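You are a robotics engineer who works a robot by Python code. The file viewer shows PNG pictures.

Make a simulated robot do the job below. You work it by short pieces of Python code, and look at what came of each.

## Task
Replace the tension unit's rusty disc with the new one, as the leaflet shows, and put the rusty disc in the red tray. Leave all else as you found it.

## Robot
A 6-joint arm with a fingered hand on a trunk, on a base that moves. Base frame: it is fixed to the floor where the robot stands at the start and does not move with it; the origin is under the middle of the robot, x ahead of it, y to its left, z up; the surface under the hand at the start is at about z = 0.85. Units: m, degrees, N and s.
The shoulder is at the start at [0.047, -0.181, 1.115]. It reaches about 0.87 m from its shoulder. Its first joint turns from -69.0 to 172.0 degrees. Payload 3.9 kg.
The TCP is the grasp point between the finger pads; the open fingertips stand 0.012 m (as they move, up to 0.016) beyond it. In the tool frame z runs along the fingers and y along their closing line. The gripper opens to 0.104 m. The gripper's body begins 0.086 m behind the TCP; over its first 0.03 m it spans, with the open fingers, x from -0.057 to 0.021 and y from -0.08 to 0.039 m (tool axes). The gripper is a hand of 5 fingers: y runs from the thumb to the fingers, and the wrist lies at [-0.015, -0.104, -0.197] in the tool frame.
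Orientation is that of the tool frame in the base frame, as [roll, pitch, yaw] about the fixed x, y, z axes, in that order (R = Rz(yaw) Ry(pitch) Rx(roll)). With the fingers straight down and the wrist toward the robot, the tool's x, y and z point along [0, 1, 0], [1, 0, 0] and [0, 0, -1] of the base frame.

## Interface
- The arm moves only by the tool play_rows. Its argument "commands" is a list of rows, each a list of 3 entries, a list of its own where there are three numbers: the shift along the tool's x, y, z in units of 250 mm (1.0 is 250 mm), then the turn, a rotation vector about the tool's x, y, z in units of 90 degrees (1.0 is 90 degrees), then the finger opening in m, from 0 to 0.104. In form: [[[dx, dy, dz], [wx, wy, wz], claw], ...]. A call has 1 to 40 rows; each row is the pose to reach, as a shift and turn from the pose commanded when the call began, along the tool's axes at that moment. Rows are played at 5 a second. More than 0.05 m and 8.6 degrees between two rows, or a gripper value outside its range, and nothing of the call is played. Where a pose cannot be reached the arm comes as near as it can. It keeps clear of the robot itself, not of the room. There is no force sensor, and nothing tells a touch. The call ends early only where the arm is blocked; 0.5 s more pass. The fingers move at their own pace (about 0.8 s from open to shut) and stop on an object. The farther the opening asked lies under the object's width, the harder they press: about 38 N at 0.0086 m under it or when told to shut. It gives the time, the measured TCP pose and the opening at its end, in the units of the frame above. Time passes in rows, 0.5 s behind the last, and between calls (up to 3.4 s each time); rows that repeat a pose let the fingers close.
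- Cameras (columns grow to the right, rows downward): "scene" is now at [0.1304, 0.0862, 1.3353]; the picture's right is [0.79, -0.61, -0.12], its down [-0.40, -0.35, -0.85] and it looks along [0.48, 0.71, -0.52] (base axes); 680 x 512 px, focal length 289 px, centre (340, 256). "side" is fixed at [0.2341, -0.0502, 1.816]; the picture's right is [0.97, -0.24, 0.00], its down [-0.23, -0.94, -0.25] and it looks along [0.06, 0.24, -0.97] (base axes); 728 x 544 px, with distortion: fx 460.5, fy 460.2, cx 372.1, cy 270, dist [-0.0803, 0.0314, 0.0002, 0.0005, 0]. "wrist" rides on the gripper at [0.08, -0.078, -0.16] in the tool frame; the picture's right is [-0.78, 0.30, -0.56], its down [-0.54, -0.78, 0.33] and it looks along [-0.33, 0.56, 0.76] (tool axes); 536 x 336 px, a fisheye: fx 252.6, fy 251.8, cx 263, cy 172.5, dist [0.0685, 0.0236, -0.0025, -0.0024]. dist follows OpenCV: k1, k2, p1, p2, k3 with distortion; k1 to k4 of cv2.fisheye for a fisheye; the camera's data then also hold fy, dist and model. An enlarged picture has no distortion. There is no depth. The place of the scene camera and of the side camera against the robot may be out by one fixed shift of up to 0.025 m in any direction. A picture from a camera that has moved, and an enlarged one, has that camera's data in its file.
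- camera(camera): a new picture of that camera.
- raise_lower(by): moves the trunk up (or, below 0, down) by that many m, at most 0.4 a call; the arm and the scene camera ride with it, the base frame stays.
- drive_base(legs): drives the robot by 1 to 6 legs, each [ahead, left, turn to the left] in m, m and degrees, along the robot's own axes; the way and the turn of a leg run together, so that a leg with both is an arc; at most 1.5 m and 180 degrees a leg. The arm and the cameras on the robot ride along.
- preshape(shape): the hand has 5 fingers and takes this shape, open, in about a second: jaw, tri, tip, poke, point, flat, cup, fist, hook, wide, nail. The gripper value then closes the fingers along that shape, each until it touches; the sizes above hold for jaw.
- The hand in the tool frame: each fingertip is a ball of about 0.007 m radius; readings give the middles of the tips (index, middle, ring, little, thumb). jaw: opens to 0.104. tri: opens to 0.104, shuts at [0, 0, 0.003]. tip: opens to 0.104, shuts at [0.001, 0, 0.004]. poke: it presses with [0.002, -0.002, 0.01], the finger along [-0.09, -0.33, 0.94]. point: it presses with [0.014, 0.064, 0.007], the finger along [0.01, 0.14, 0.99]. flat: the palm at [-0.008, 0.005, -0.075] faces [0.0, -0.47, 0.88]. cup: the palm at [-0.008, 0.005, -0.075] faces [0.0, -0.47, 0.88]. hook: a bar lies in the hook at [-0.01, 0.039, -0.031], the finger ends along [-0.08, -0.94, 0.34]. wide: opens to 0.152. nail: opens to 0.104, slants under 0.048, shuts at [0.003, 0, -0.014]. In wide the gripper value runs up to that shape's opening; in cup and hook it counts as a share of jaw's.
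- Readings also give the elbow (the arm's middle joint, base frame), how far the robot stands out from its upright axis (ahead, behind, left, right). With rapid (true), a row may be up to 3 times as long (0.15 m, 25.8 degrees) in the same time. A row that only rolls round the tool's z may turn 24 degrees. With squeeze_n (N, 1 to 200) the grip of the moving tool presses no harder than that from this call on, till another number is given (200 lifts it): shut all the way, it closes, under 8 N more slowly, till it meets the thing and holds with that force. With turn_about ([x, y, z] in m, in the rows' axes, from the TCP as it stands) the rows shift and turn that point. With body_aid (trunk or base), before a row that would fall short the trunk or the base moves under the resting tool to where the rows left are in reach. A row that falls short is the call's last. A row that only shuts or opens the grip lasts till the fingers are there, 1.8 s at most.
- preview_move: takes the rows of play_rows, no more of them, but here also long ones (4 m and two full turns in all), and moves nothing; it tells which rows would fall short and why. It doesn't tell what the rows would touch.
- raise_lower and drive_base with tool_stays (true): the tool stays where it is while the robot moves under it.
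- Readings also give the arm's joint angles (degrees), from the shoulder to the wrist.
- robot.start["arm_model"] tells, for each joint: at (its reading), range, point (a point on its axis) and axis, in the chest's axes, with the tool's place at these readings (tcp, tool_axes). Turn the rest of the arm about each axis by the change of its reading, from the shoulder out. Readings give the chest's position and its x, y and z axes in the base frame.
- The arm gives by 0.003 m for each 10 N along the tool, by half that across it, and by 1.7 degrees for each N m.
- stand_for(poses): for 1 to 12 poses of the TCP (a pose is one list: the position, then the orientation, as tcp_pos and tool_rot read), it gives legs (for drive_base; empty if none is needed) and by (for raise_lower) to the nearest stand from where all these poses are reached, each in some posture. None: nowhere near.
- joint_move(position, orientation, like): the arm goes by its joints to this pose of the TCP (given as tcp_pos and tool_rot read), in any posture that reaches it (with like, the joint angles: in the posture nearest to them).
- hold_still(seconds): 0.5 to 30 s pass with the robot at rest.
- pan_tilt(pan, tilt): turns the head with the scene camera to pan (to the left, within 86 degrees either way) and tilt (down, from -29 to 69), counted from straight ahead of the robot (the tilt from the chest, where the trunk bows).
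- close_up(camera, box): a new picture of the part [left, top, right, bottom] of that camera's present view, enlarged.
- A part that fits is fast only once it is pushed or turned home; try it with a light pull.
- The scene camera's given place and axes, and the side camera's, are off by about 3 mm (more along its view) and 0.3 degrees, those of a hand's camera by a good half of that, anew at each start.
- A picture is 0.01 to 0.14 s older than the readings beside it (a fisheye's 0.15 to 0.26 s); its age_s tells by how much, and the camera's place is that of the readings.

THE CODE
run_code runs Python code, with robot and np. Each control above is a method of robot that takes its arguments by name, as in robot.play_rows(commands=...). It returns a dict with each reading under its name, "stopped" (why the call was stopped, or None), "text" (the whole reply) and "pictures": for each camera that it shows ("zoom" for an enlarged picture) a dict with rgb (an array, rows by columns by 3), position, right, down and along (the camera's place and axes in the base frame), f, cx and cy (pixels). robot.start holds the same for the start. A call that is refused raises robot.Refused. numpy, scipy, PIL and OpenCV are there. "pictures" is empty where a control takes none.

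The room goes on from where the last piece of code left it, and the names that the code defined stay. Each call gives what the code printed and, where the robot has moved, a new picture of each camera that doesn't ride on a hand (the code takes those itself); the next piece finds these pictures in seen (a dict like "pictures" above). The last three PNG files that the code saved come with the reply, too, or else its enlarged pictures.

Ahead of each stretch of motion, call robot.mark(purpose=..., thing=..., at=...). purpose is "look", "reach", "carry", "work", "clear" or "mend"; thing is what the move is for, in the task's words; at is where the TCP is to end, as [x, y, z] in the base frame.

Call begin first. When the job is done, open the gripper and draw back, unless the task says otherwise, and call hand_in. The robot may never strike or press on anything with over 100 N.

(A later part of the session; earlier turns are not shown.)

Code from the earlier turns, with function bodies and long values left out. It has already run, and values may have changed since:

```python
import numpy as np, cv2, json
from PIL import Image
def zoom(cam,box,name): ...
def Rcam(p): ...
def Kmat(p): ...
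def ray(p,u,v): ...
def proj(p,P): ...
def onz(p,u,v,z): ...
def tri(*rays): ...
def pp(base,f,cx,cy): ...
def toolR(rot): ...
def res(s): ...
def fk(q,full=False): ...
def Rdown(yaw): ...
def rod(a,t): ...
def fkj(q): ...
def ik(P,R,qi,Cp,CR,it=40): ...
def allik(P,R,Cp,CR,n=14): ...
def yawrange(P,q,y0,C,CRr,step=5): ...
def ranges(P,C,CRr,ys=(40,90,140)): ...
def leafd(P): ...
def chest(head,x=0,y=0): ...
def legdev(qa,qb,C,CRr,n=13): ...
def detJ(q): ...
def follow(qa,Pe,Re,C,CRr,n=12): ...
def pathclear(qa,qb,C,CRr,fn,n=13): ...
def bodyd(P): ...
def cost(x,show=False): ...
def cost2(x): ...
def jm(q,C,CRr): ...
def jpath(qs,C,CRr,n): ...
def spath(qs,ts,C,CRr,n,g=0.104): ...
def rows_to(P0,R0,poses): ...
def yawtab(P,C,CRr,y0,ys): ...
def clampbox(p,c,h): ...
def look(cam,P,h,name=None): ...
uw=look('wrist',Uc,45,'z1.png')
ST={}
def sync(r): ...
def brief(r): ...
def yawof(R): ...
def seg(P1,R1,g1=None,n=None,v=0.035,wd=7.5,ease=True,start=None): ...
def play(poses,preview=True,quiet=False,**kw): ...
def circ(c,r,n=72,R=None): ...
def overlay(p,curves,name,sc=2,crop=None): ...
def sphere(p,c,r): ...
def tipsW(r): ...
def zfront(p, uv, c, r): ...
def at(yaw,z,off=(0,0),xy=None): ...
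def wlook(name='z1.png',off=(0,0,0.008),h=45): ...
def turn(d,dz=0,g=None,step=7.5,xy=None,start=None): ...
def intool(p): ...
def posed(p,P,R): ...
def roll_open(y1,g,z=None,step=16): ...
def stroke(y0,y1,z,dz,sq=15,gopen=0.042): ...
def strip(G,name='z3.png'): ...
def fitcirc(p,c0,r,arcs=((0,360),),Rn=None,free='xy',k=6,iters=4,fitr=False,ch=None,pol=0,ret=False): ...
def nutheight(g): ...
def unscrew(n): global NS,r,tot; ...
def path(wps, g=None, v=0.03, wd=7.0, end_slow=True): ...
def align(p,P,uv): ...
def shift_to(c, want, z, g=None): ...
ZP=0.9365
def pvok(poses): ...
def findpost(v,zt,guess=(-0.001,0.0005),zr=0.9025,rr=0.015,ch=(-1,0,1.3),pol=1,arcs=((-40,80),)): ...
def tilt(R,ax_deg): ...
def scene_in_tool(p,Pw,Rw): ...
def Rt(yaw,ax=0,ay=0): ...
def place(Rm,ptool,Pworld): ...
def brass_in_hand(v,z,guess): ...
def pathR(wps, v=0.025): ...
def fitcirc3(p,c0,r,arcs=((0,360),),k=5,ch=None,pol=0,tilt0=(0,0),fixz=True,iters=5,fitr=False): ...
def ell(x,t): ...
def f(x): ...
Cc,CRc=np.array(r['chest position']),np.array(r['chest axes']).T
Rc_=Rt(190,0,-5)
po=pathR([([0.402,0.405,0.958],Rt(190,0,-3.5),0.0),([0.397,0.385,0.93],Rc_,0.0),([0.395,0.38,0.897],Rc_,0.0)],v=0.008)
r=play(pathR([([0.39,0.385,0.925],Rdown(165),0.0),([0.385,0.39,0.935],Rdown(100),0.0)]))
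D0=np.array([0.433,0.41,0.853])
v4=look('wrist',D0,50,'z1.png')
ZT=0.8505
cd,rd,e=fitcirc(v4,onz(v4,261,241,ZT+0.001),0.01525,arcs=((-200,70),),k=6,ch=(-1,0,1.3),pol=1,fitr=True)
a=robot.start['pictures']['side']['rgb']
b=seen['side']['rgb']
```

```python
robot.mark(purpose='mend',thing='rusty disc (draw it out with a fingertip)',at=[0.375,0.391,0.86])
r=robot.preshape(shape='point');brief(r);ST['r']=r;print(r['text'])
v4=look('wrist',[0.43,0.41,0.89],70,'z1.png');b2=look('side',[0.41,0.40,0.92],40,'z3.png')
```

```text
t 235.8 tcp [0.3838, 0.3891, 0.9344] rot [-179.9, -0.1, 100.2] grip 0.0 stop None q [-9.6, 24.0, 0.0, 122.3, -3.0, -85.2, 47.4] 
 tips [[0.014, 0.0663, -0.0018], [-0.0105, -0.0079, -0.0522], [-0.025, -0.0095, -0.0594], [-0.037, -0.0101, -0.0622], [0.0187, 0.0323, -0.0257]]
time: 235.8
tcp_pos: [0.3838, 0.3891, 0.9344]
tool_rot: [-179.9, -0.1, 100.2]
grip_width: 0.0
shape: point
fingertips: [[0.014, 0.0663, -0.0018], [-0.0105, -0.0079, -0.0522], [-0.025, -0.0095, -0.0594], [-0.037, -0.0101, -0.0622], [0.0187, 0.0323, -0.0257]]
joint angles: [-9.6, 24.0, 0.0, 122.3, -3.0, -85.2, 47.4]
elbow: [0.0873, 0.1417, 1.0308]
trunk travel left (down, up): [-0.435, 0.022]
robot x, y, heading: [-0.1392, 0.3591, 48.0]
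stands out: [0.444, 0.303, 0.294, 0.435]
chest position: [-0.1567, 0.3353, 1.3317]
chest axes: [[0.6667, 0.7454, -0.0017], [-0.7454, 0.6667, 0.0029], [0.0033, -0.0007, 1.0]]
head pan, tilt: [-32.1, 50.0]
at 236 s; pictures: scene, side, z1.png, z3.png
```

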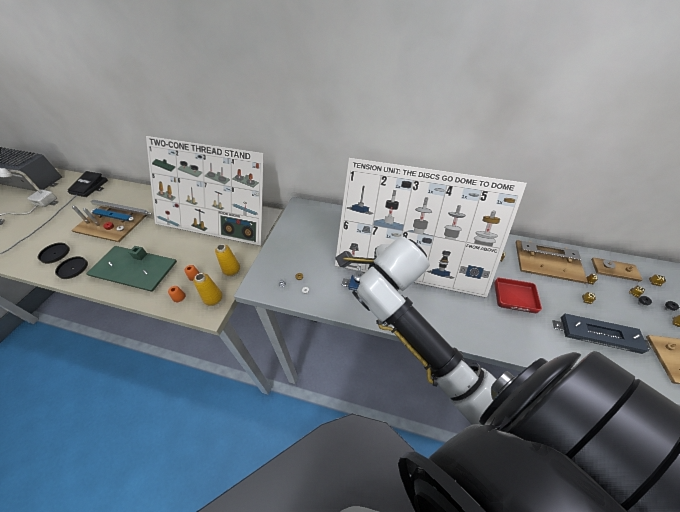

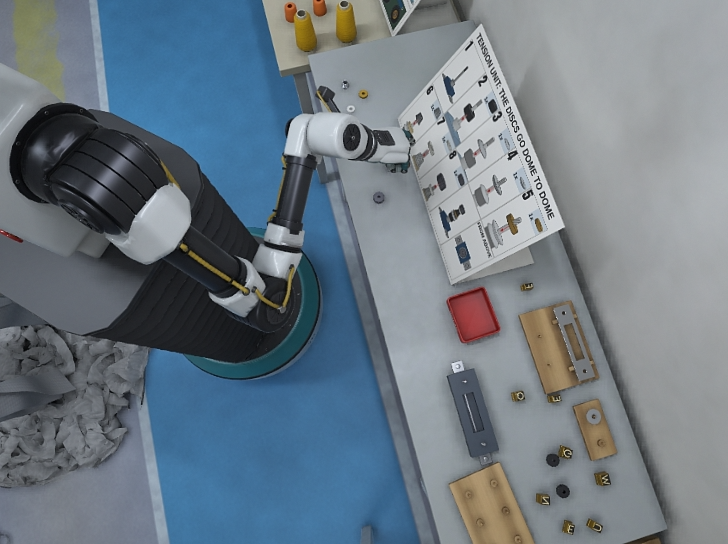

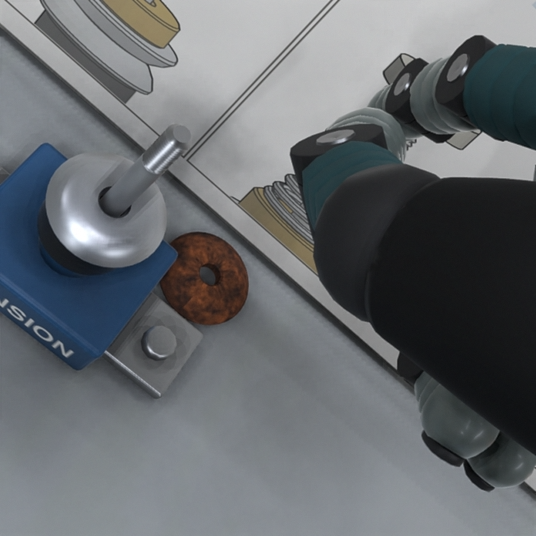

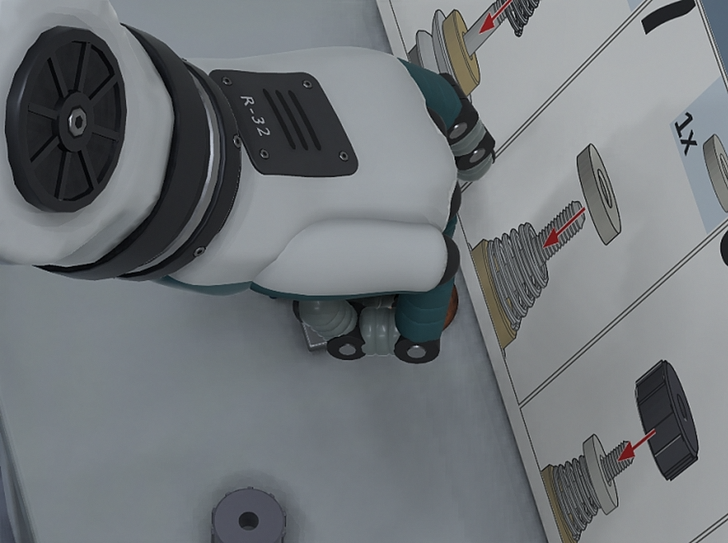

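```python
TIP=np.array([0.014,0.0663,-0.0018]);R=Rdown(100)
corr=ST['P']-np.array(r['tcp_pos']);corr[2]=0.0006;print(corr)
ST['g']=0.0
def tipat(x,y,z): return place(R,TIP,np.array([x,y,z])+corr*0.6)
r=play(pathR([(tipat(0.4345,0.4145,0.90),R,0.0),(tipat(0.4345,0.4155,0.872),R,0.0)]))
print(tipsW(r)[0])
v4=look('wrist',[0.43,0.41,0.86],45,'z1.png');b2=look('side',[0.43,0.41,0.87],26,'z3.png')
```

```text
[0.0012 0.0009 0.0006]
t 237.8 tcp [0.3733, 0.3915, 0.8695] rot [-179.9, -0.1, 100.4] grip 0.0958 stop None q [-12.7, 17.1, 0.0, 113.8, -9.3, -73.7, 46.4] 
 tips [[0.0139, 0.0632, -0.0018], [-0.01, -0.008, -0.0566], [-0.0254, -0.0101, -0.0623], [-0.0367, -0.0101, -0.0674], [0.0174, 0.0313, -0.0263]]
[0.433  0.4166 0.8712]
at 238 s; pictures: scene, side, z1.png, z3.png
```

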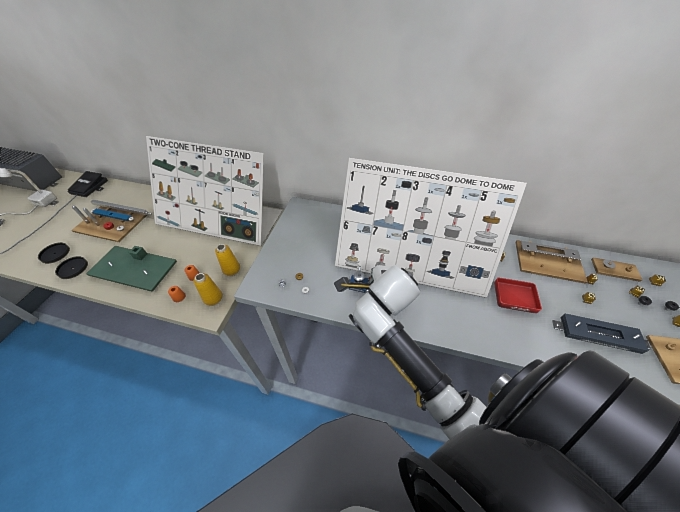

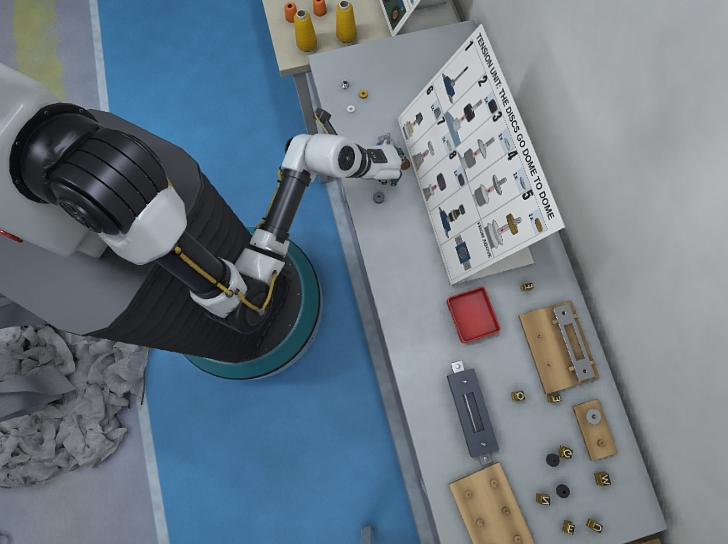

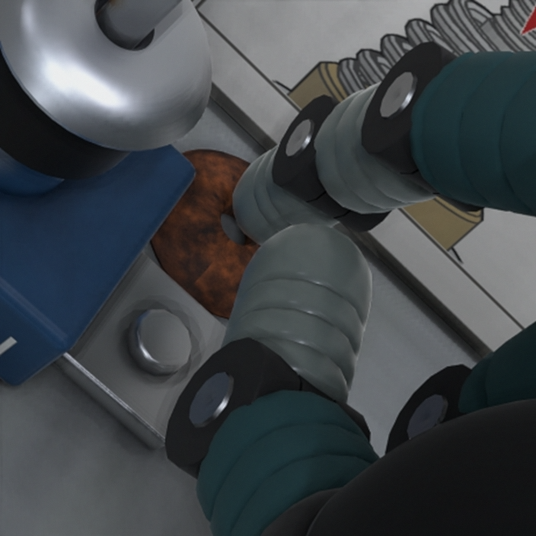

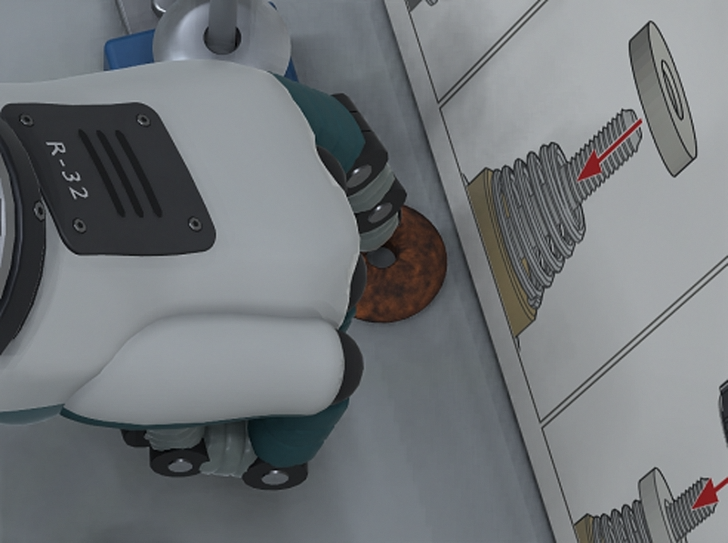

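```python
print('wrist',onz(v4,271,207,0.8712)-onz(v4,239,228,0.8555),proj(v4,tipsW(r)[0]))
print('side',onz(b2,372,222,0.8712)-onz(b2,382,253,0.8555))
print(fitcirc(v4,[0.4345,0.4155,0.8515],0.015,arcs=((50,230),),k=8,ch=(-1,0,1.3),pol=1))
```

```text
wrist [-0.0065  0.0014  0.0157] [284.412  200.0803]
side [-0.0033  0.0001  0.0157]
(array([0.4376, 0.4157, 0.8515]), 0.015, 2.1115514993372173)
at 238 s; pictures: none, as the robot has not moved
```

```python
P=ST['P']+[0.004,-0.0006,0];Pd=P.copy();Pd[2]-=0.0132
po=[(P-[0,0,0.004],R,0.0),(P-[0,0,0.009],R,0.0),(Pd,R,0.0),(Pd,R,0.0)]
r=play(po);print(tipsW(r)[0])
r=play(pathR([(Pd+[0.0005,-0.02,0],R,0.0),(Pd+[-0.014,-0.034,0],R,0.0),(Pd+[-0.064,-0.037,0],R,0.0)],v=0.008));print(tipsW(r)[0])
v4=look('wrist',[0.375,0.38,0.86],45,'z1.png');b2=look('side',[0.39,0.39,0.86],30,'z3.png')
```

```text
t 239.0 tcp [0.3765, 0.391, 0.8582] rot [179.5, -0.3, 100.4] grip 0.0 stop None q [-12.7, 17.1, 0.0, 111.2, -9.9, -70.5, 47.0] 
 tips [[0.0135, 0.0645, 0.0], [-0.01, -0.008, -0.0566], [-0.0254, -0.0101, -0.0623], [-0.0367, -0.0101, -0.0674], [0.0174, 0.0313, -0.0263]]
[0.4375 0.4159 0.8588]
t 242.7 tcp [0.3136, 0.352, 0.8593] rot [179.2, -0.3, 100.3] grip 0.0 stop None q [-25.9, 15.1, 0.0, 121.5, -14.5, -68.6, 50.1] 
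 tips [[0.0143, 0.0622, 0.0], [-0.01, -0.008, -0.0566], [-0.0254, -0.0101, -0.0623], [-0.0367, -0.0101, -0.0674], [0.0174, 0.0313, -0.0263]]
[0.3722 0.3772 0.8602]
at 243 s; pictures: scene, side, z1.png, z3.png
```

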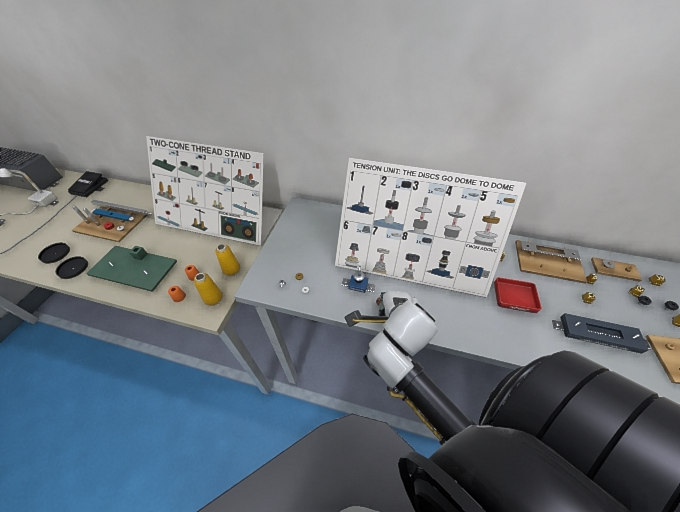

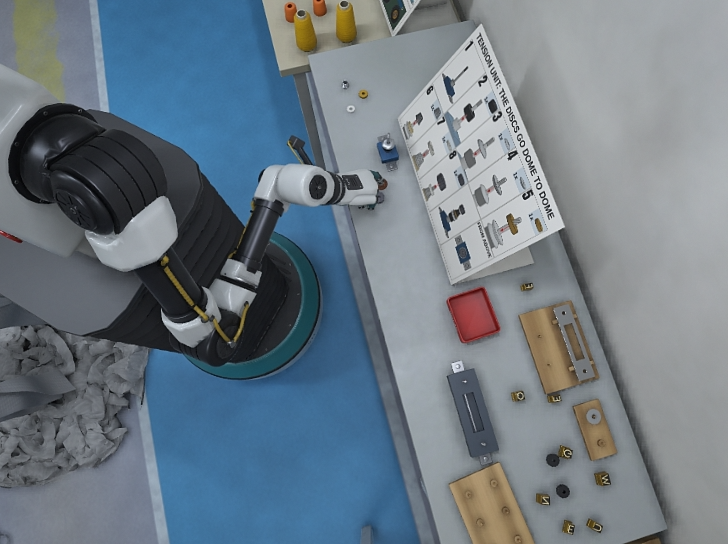

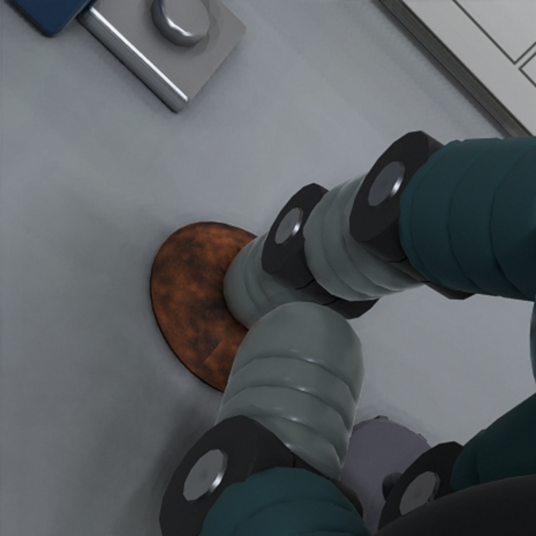

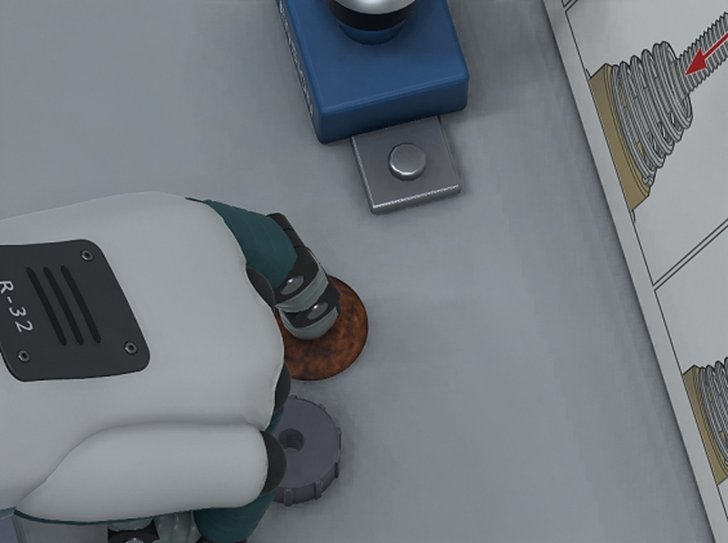

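```python
R=Rdown(92);DXY=np.array([0.372,0.378])
robot.mark(purpose='mend',thing='rusty disc (pick up with the nails)',at=[*DXY.tolist(),0.845])
P=ST['P'].copy()
r=play(pathR([(P+[0.002,0,0.02],Rdown(99),0.0),([0.358,0.374,0.905],R,0.0)]),quiet=True)
r=robot.preshape(shape='nail');ST['g']=0.104;ST['r']=r
NC=np.array([0.0014,0.0003,-0.0147])
P=place(R,[NC[0],NC[1],0],[*DXY,0.858])
r=play(pathR([(P+[-0.003,0,0.025],R,0.045),(P,R,0.040)])+[(P,R,0.040)])
v1=wlook('z1.png',off=(0,0,-0.005),h=50);b2=look('side',[*DXY,0.86],30,'z3.png')
ti=intool(v1);zt=r['tcp_pos'][2]
print(proj(ti,[NC[0],NC[1],zt-0.8515]))
```

```text
t 247.1 tcp [0.3717, 0.3768, 0.8575] rot [179.9, 0.0, 92.2] grip 0.0394 stop None q [-13.2, 15.9, 0.0, 111.4, -14.1, -74.4, 54.0] 
 tips [[0.0025, 0.0249, -0.0153], [-0.0085, -0.0045, -0.049], [-0.0244, -0.0065, -0.0568], [-0.0362, -0.008, -0.0632], [0.0006, -0.028, -0.0138]]
[210.9254 259.2934]
at 247 s; pictures: scene, side, z1.png, z3.png
```

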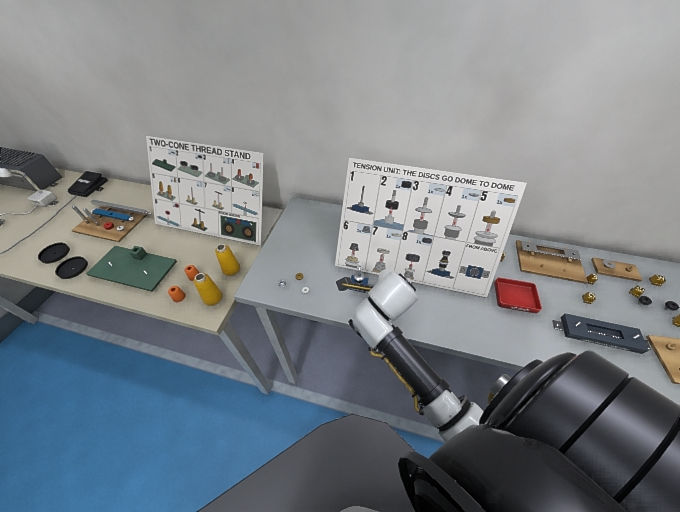

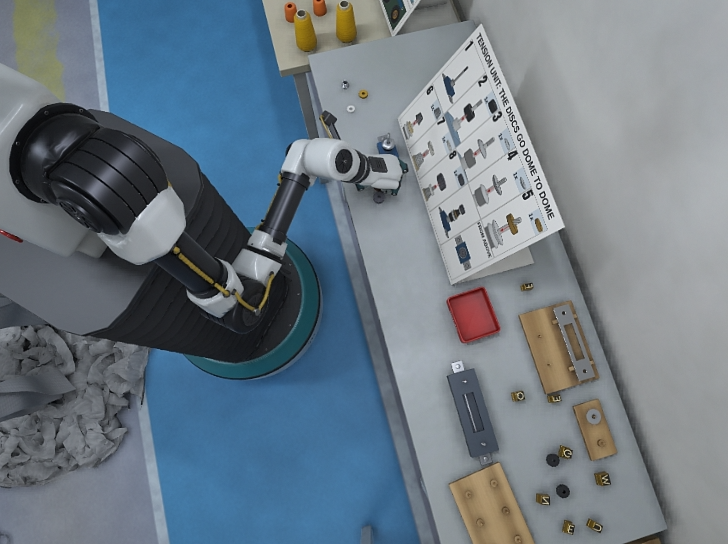

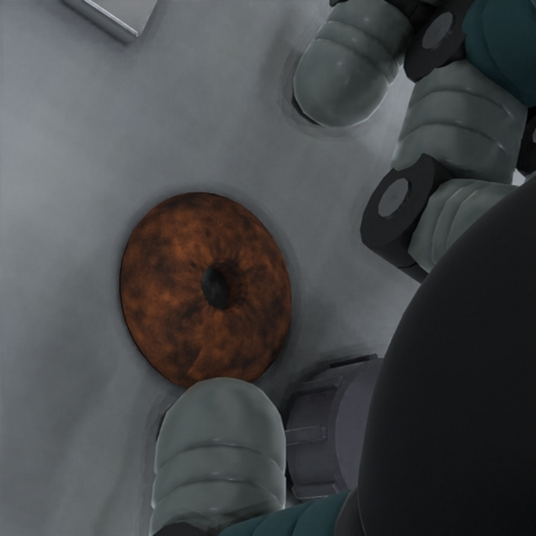

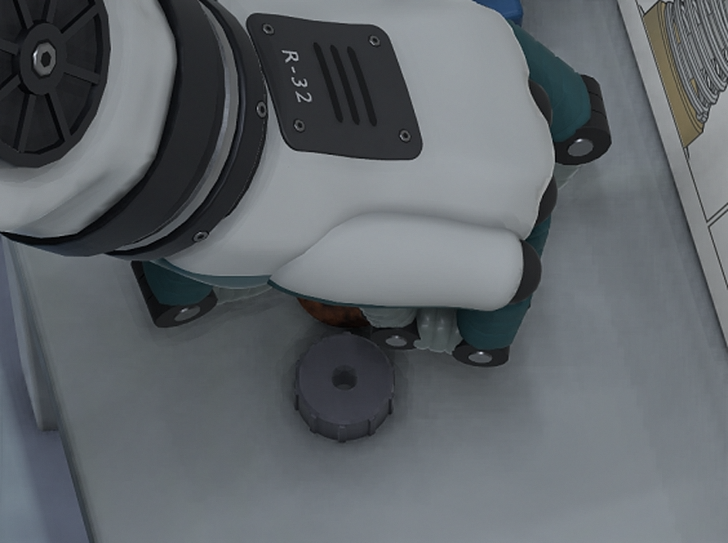

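```python
cd,rd,e=fitcirc(ti,onz(ti,205,291,0.8575-0.8513),0.01505,arcs=((-40,230),),k=6,ch=(-1,0,1.3),pol=1);print(cd,e)
P=shift_to(cd,(0.0016,-0.0005),0.8432);print(P)
r=play([(P+[0,0,0.008],R,0.04),(P+[0,0,0.003],R,0.04),(P,R,0.04),(P,R,0.04),(P,R,0.0)],squeeze_n=5)
v2=wlook('z1.png',off=(0,0,-0.008),h=45)
```

```text
[-0.0001 -0.004   0.0062] 0.25908300725119937
[0.3683 0.3748 0.8432]
t 249.8 tcp [0.369, 0.3759, 0.8445] rot [179.8, -0.1, 92.2] grip 0.0225 stop None q [-14.0, 15.1, 0.0, 109.5, -15.1, -71.7, 54.7] 
 tips [[0.0012, 0.0177, -0.0145], [-0.0092, -0.0039, -0.0528], [-0.0255, -0.0064, -0.0611], [-0.0364, -0.0083, -0.0655], [0.0031, -0.0203, -0.0149]]
at 250 s; pictures: scene, side, z1.png
```

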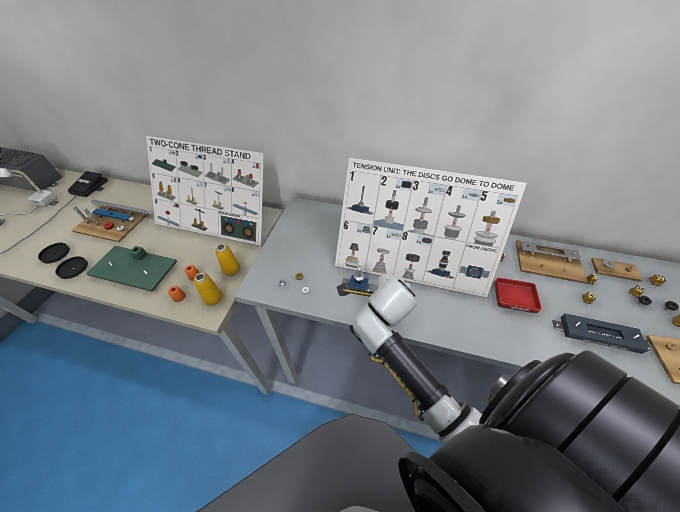

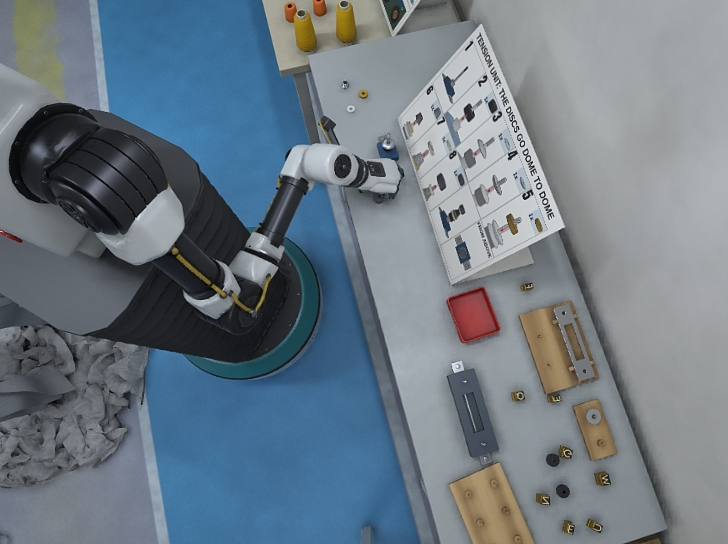

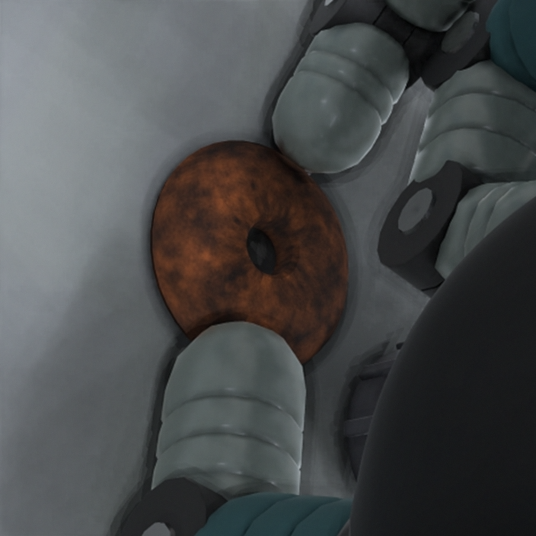

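```python
robot.mark(purpose='carry',thing='rusty disc (to the red tray)',at=[0.487,0.042,0.852])
P=ST['P'].copy()
r=play([(P+[0,0,d],R,0.0) for d in (0.008,0.016,0.024)])
v3=wlook('z1.png',off=(0,0,-0.008),h=45)
ti=intool(v3);x,e,cv=fitcirc3(ti,onz(ti,250,257,-0.007),0.01505,arcs=((-50,60),(120,230)),k=8,ch=(-1,0,1.3),pol=1,fixz=False);print(x,e)
```

```text
t 251.0 tcp [0.3691, 0.3746, 0.8655] rot [179.9, 0.0, 92.2] grip 0.0077 stop None q [-13.9, 16.4, 0.0, 113.6, -13.7, -76.1, 54.0] 
 tips [[0.0043, 0.0093, -0.0146], [-0.0088, -0.0039, -0.0481], [-0.0246, -0.007, -0.0563], [-0.0358, -0.008, -0.0616], [0.0033, -0.0126, -0.0153]]
[-1.88  5.07 -0.76 -1.44 -3.7  15.05] 1.3
at 251 s; pictures: scene, side, z1.png
```

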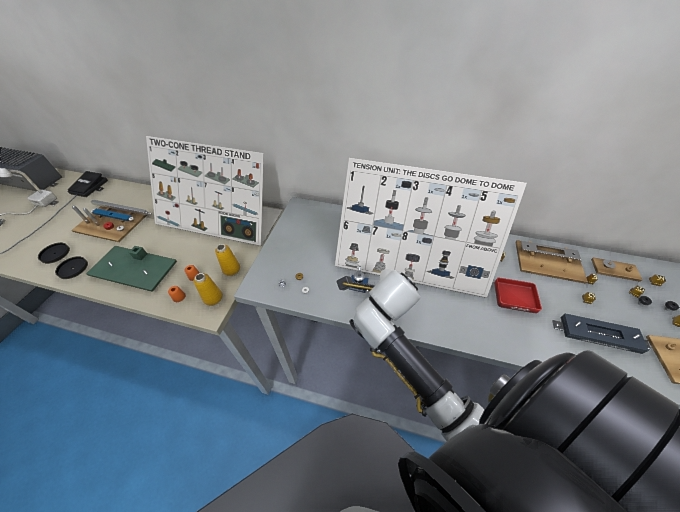

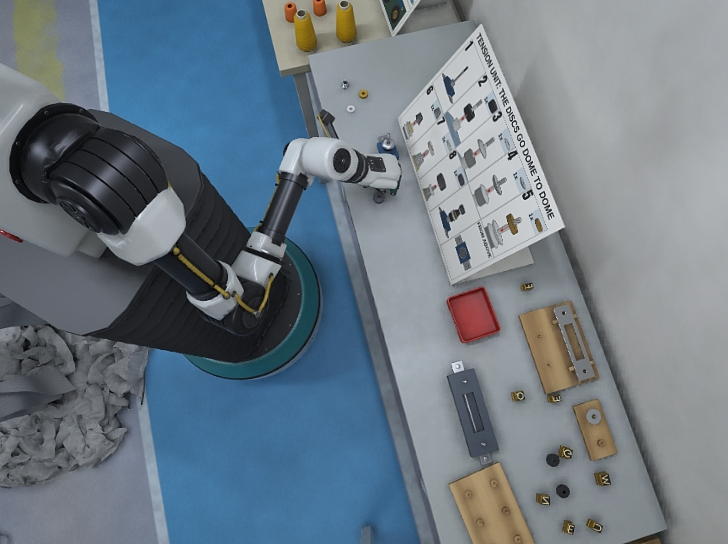

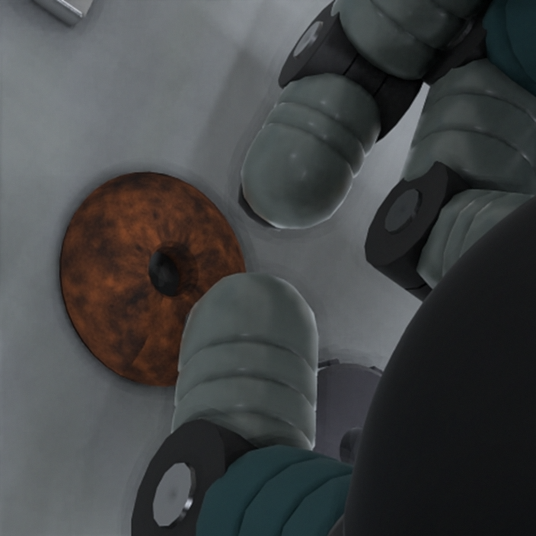

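```python
cd,rd,e=fitcirc(ti,onz(ti,156,278,0.8665-0.8513),0.01505,arcs=((-40,150),),k=6,ch=(-1,0,1.3),pol=1);print(cd,e)
P=shift_to(cd,(0.0020,-0.0008),0.8398);print(P)
robot.mark(purpose='mend',thing='rusty disc (pick up with the nails)',at=P.tolist())
r=play([(P+[0,0,0.024],R,0.041),(P+[0,0,0.014],R,0.041),(P+[0,0,0.007],R,0.041),(P+[0,0,0.003],R,0.041),(P,R,0.041),(P,R,0.0)],squeeze_n=5)
v2=wlook('z1.png',off=(0,0,-0.008),h=45)
ti=intool(v2);x,e,cv=fitcirc3(ti,[0.002,-0.0008,-0.007],0.01505,arcs=((-50,60),(120,230)),k=8,ch=(-1,0,1.3),pol=1,fixz=False);print(x,e)
```

```text
[0.0033 0.0019 0.0152] 0.23894143148192812
[0.3709 0.3761 0.8398]
t 253.1 tcp [0.3721, 0.3779, 0.8415] rot [179.5, -0.2, 92.2] grip 0.0313 stop None q [-13.4, 15.0, 0.0, 108.6, -15.2, -71.1, 54.7] 
 tips [[0.0017, 0.0199, -0.0135], [-0.009, -0.0041, -0.0471], [-0.0246, -0.0069, -0.0547], [-0.0358, -0.008, -0.0616], [0.0023, -0.0244, -0.0147]]
[ -6.96   7.42   8.66 -10.42  -2.61  15.05] 0.53
at 253 s; pictures: scene, side, z1.png
```

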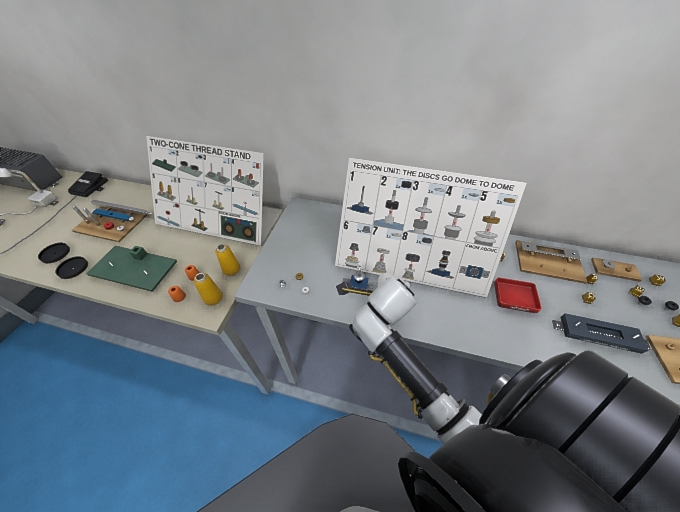

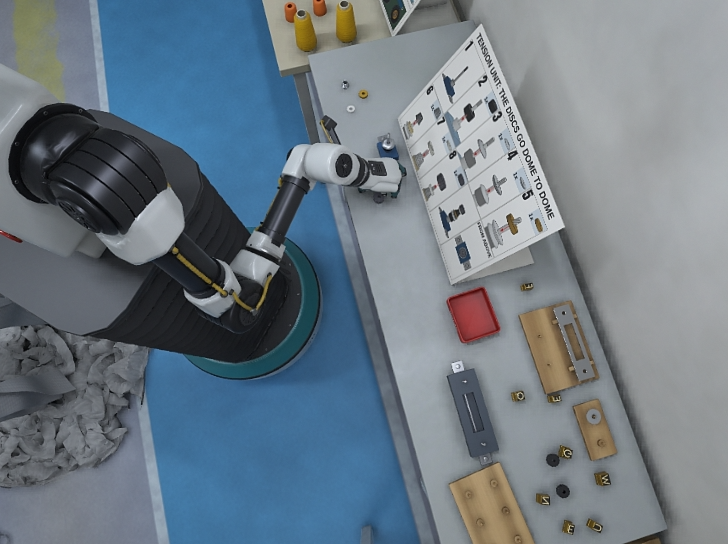

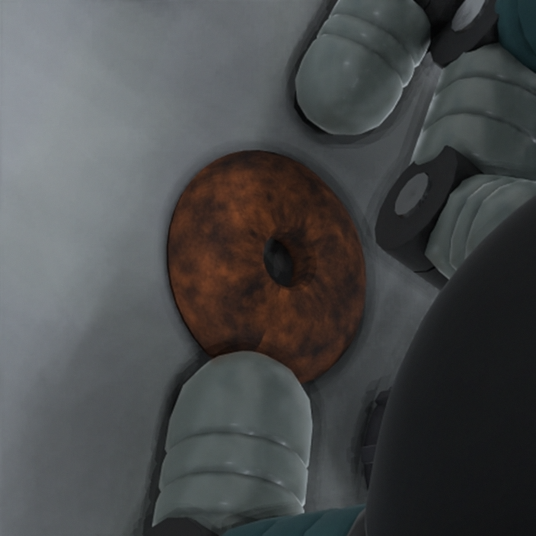

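```python
r=play([(P,R,0.0)]*6,squeeze_n=7)
v2=wlook('z1.png',off=(0,0,-0.008),h=45)
```

```text
t 254.7 tcp [0.372, 0.3774, 0.8424] rot [179.7, -0.2, 92.3] grip 0.024 stop None q [-13.4, 15.1, 0.0, 108.7, -14.9, -71.3, 54.6] 
 tips [[0.0033, 0.0181, -0.0139], [-0.0083, -0.0044, -0.0557], [-0.0247, -0.0058, -0.064], [-0.0355, -0.0064, -0.0693], [0.0016, -0.0215, -0.0147]]
at 255 s; pictures: scene, side, z1.png
```

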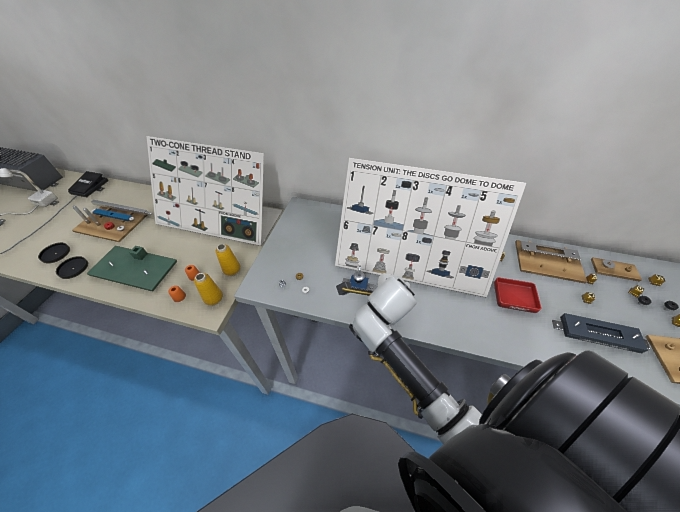

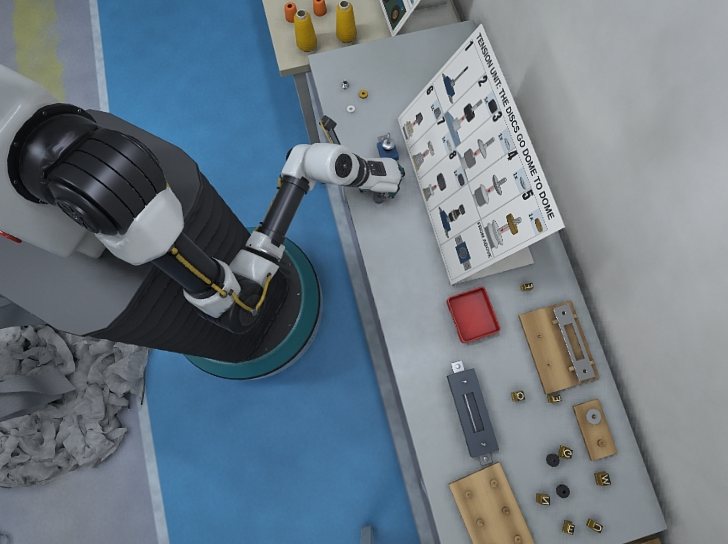

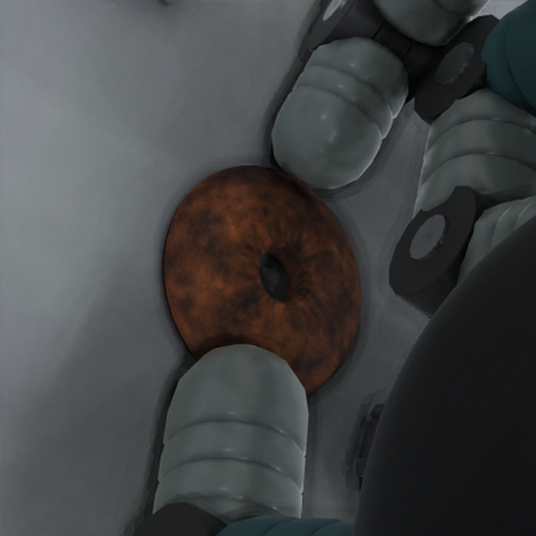

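```python
def bright(p,name,k=2.2,sc=1.5):
    im=np.clip(255*(p['rgb']/255.*k)**0.85,0,255).astype(np.uint8);Image.fromarray(im).resize((int(im.shape[1]*sc),int(im.shape[0]*sc)),Image.BICUBIC).save(name)
v3=wlook(None,off=(0.002,0.014,-0.008),h=21);bright(v3,'z1.png')
ti=intool(v2);x,e,cv=fitcirc3(ti,onz(ti,263,281,-0.008),0.01505,arcs=((-50,60),(120,230)),k=6,ch=(-1,0,1.3),pol=1,fixz=True);print(x,e)
```

```text
[ 0.4  -0.51 -8.   -0.37 -1.62 15.05] 0.25
at 255 s; pictures: z1.png
```

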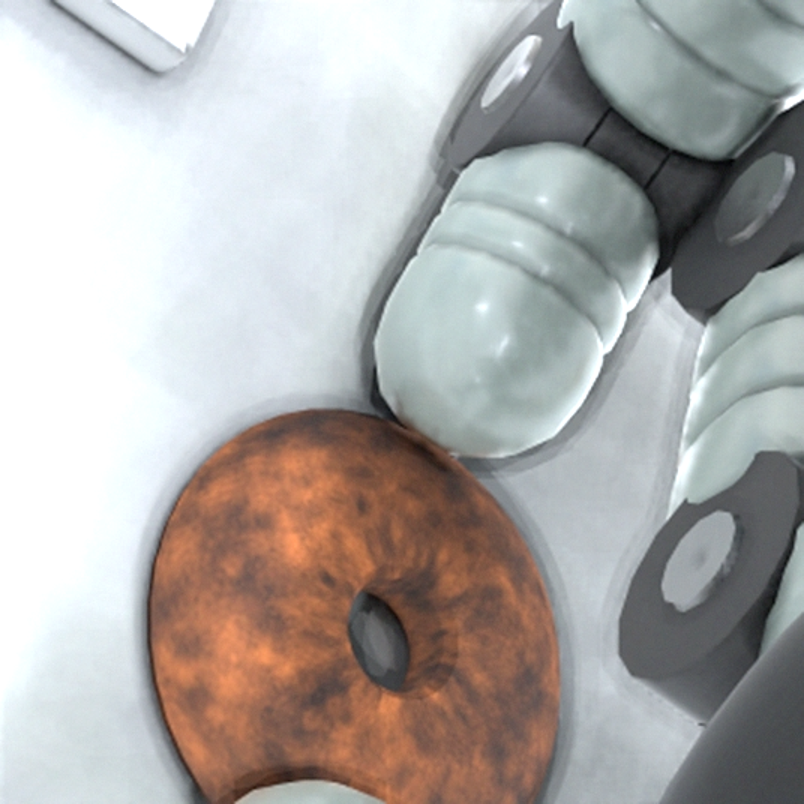

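```python
robot.mark(purpose='carry',thing='rusty disc (to the red tray)',at=[0.487,0.042,0.852])
P=ST['P'].copy()
r=play([(P+[0,0,d],R,0.0) for d in (0.002,0.008,0.016,0.022)])
v3=wlook('z1.png',off=(0,0,-0.008),h=45)
```

```text
t 256.0 tcp [0.3729, 0.3778, 0.8611] rot [179.9, 0.0, 92.2] grip 0.0064 stop None q [-13.1, 16.1, 0.0, 111.9, -13.8, -75.0, 53.9] 
 tips [[0.0041, 0.0077, -0.0132], [-0.0075, -0.0035, -0.0479], [-0.0259, -0.0089, -0.0565], [-0.037, -0.0093, -0.0628], [0.0015, -0.0119, -0.0153]]
at 256 s; pictures: scene, side, z1.png
```

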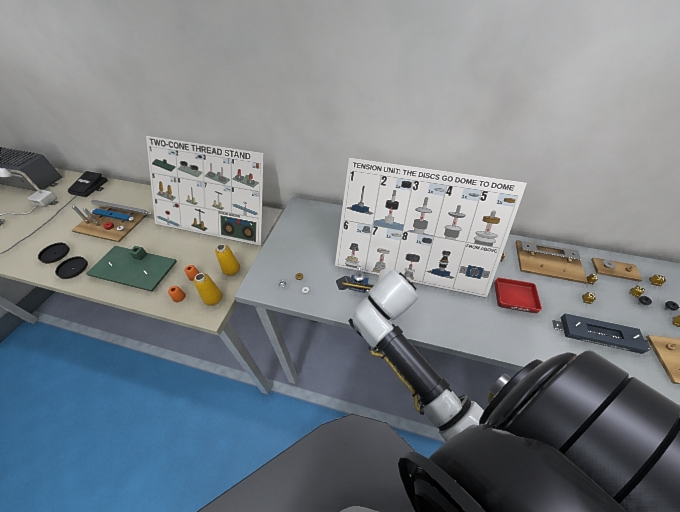

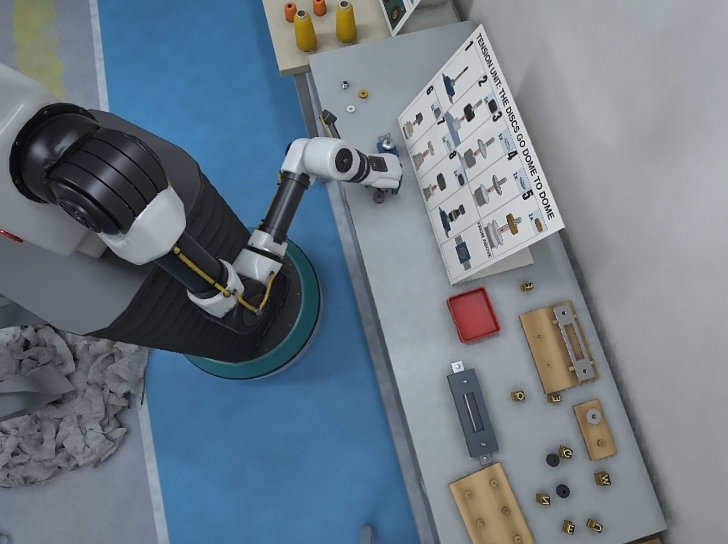

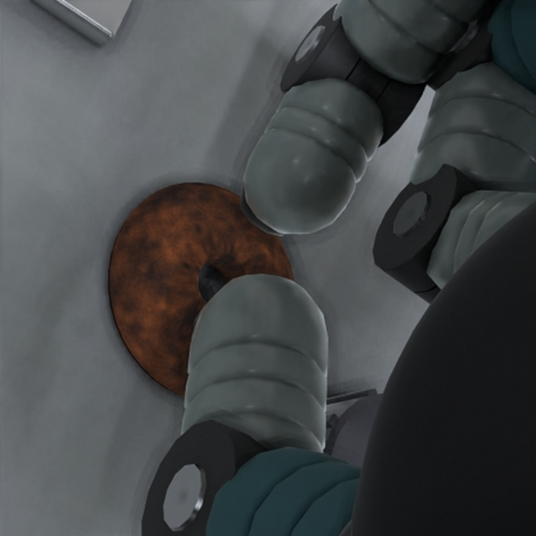

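```python
ti=intool(v3)
cd,rd,e=fitcirc(ti,onz(ti,204,291,0.8612-0.8513),0.01505,arcs=((-40,120),),k=6,ch=(-1,0,1.3),pol=1);print(cd,e)
P=shift_to(cd,(0.0022,-0.0005),0.8402);print(P)
robot.mark(purpose='mend',thing='rusty disc (pick up with the nails)',at=P.tolist())
r=play([(P+[0,0,0.02],R,0.042),(P+[0,0,0.012],R,0.042),(P+[0,0,0.005],R,0.042),(P,R,0.042),(P,R,0.0)],squeeze_n=20)
v2=wlook('z1.png',off=(0,0,-0.008),h=45)
v3=wlook(None,off=(0.002,0.014,-0.008),h=21);bright(v3,'z2.png')
```

```text
[-0.001   0.0009  0.0099] 0.4889016216812631
[0.3725 0.373  0.8402]
t 258.0 tcp [0.3749, 0.3737, 0.8421] rot [179.6, -0.1, 92.2] grip 0.0321 stop None q [-13.7, 15.9, 0.0, 108.6, -14.5, -71.1, 55.0] 
 tips [[0.0015, 0.0213, -0.0143], [-0.0089, -0.0042, -0.0466], [-0.0245, -0.0072, -0.0562], [-0.037, -0.0093, -0.0628], [0.0016, -0.0241, -0.016]]
at 258 s; pictures: scene, side, z1.png, z2.png
```

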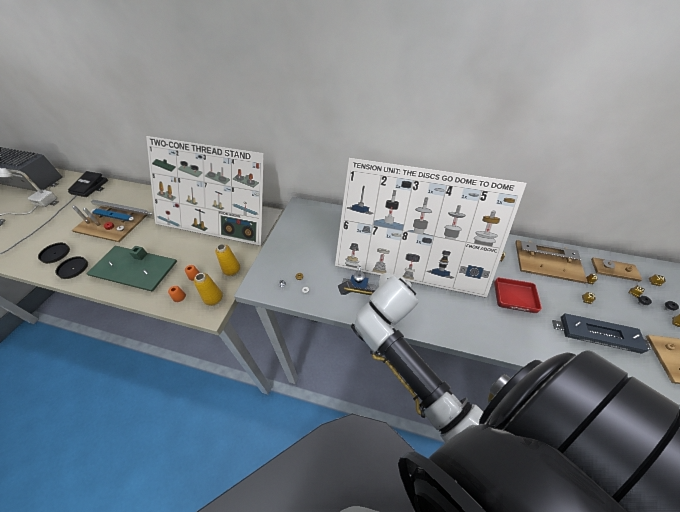

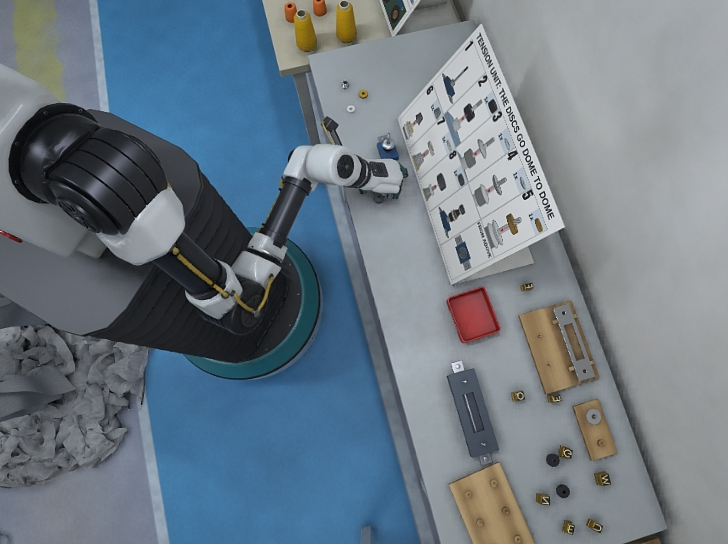

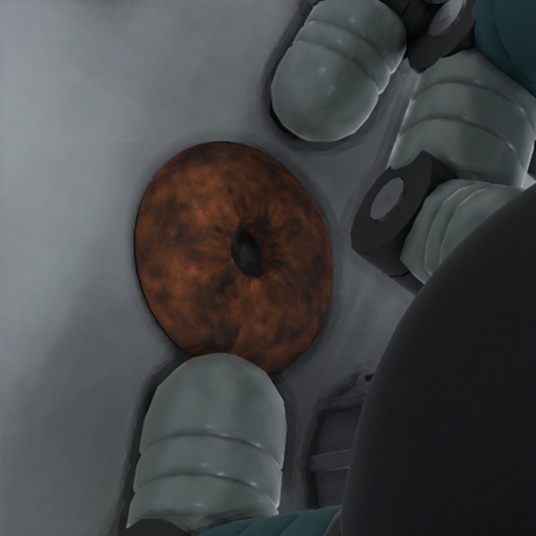

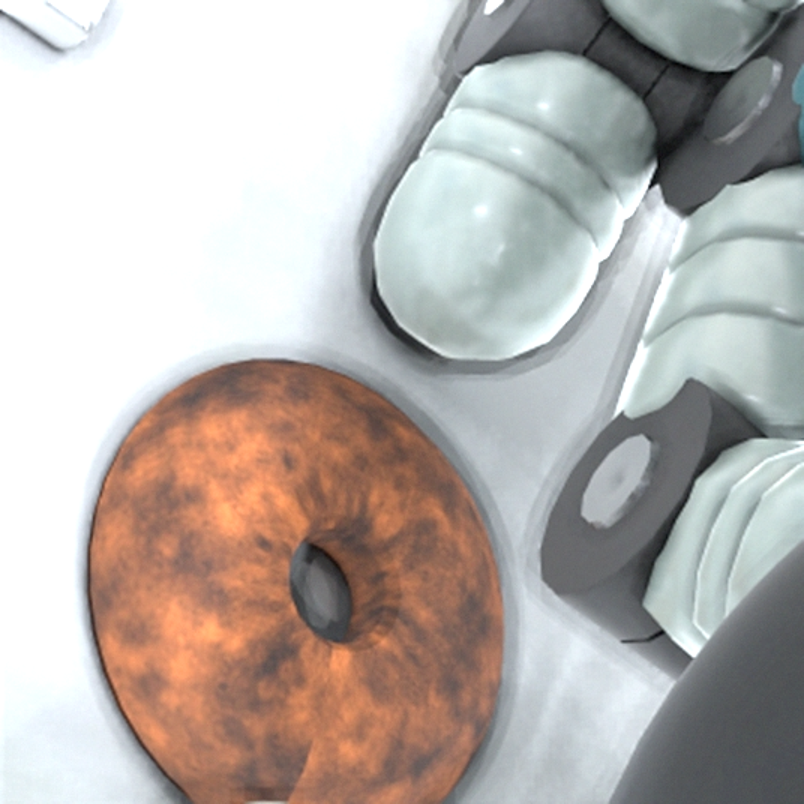

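```python
r=play([(P,R,0.0)]*7)
v2=wlook('z1.png',off=(0,0,-0.008),h=45)
v3=wlook(None,off=(0.002,0.014,-0.008),h=21);bright(v3,'z2.png')
ti=intool(v2);x,e,cv=fitcirc3(ti,[0.0015,-0.0005,-0.009],0.01505,arcs=((-50,60),(120,230)),k=9,ch=(-1,0,1.3),pol=1,fixz=True);print(x,e)
```

```text
t 259.6 tcp [0.3738, 0.3737, 0.8428] rot [179.7, -0.1, 92.3] grip 0.023 stop None q [-13.7, 16.0, 0.0, 108.8, -14.3, -71.2, 55.0] 
 tips [[0.0012, 0.0182, -0.014], [-0.0081, -0.0033, -0.057], [-0.0244, -0.0074, -0.0637], [-0.0351, -0.0063, -0.0693], [0.0024, -0.0214, -0.0146]]
[ 3.89 -1.52 -9.   -0.85 -0.45 15.05] 0.22
at 260 s; pictures: scene, side, z1.png, z2.png
```

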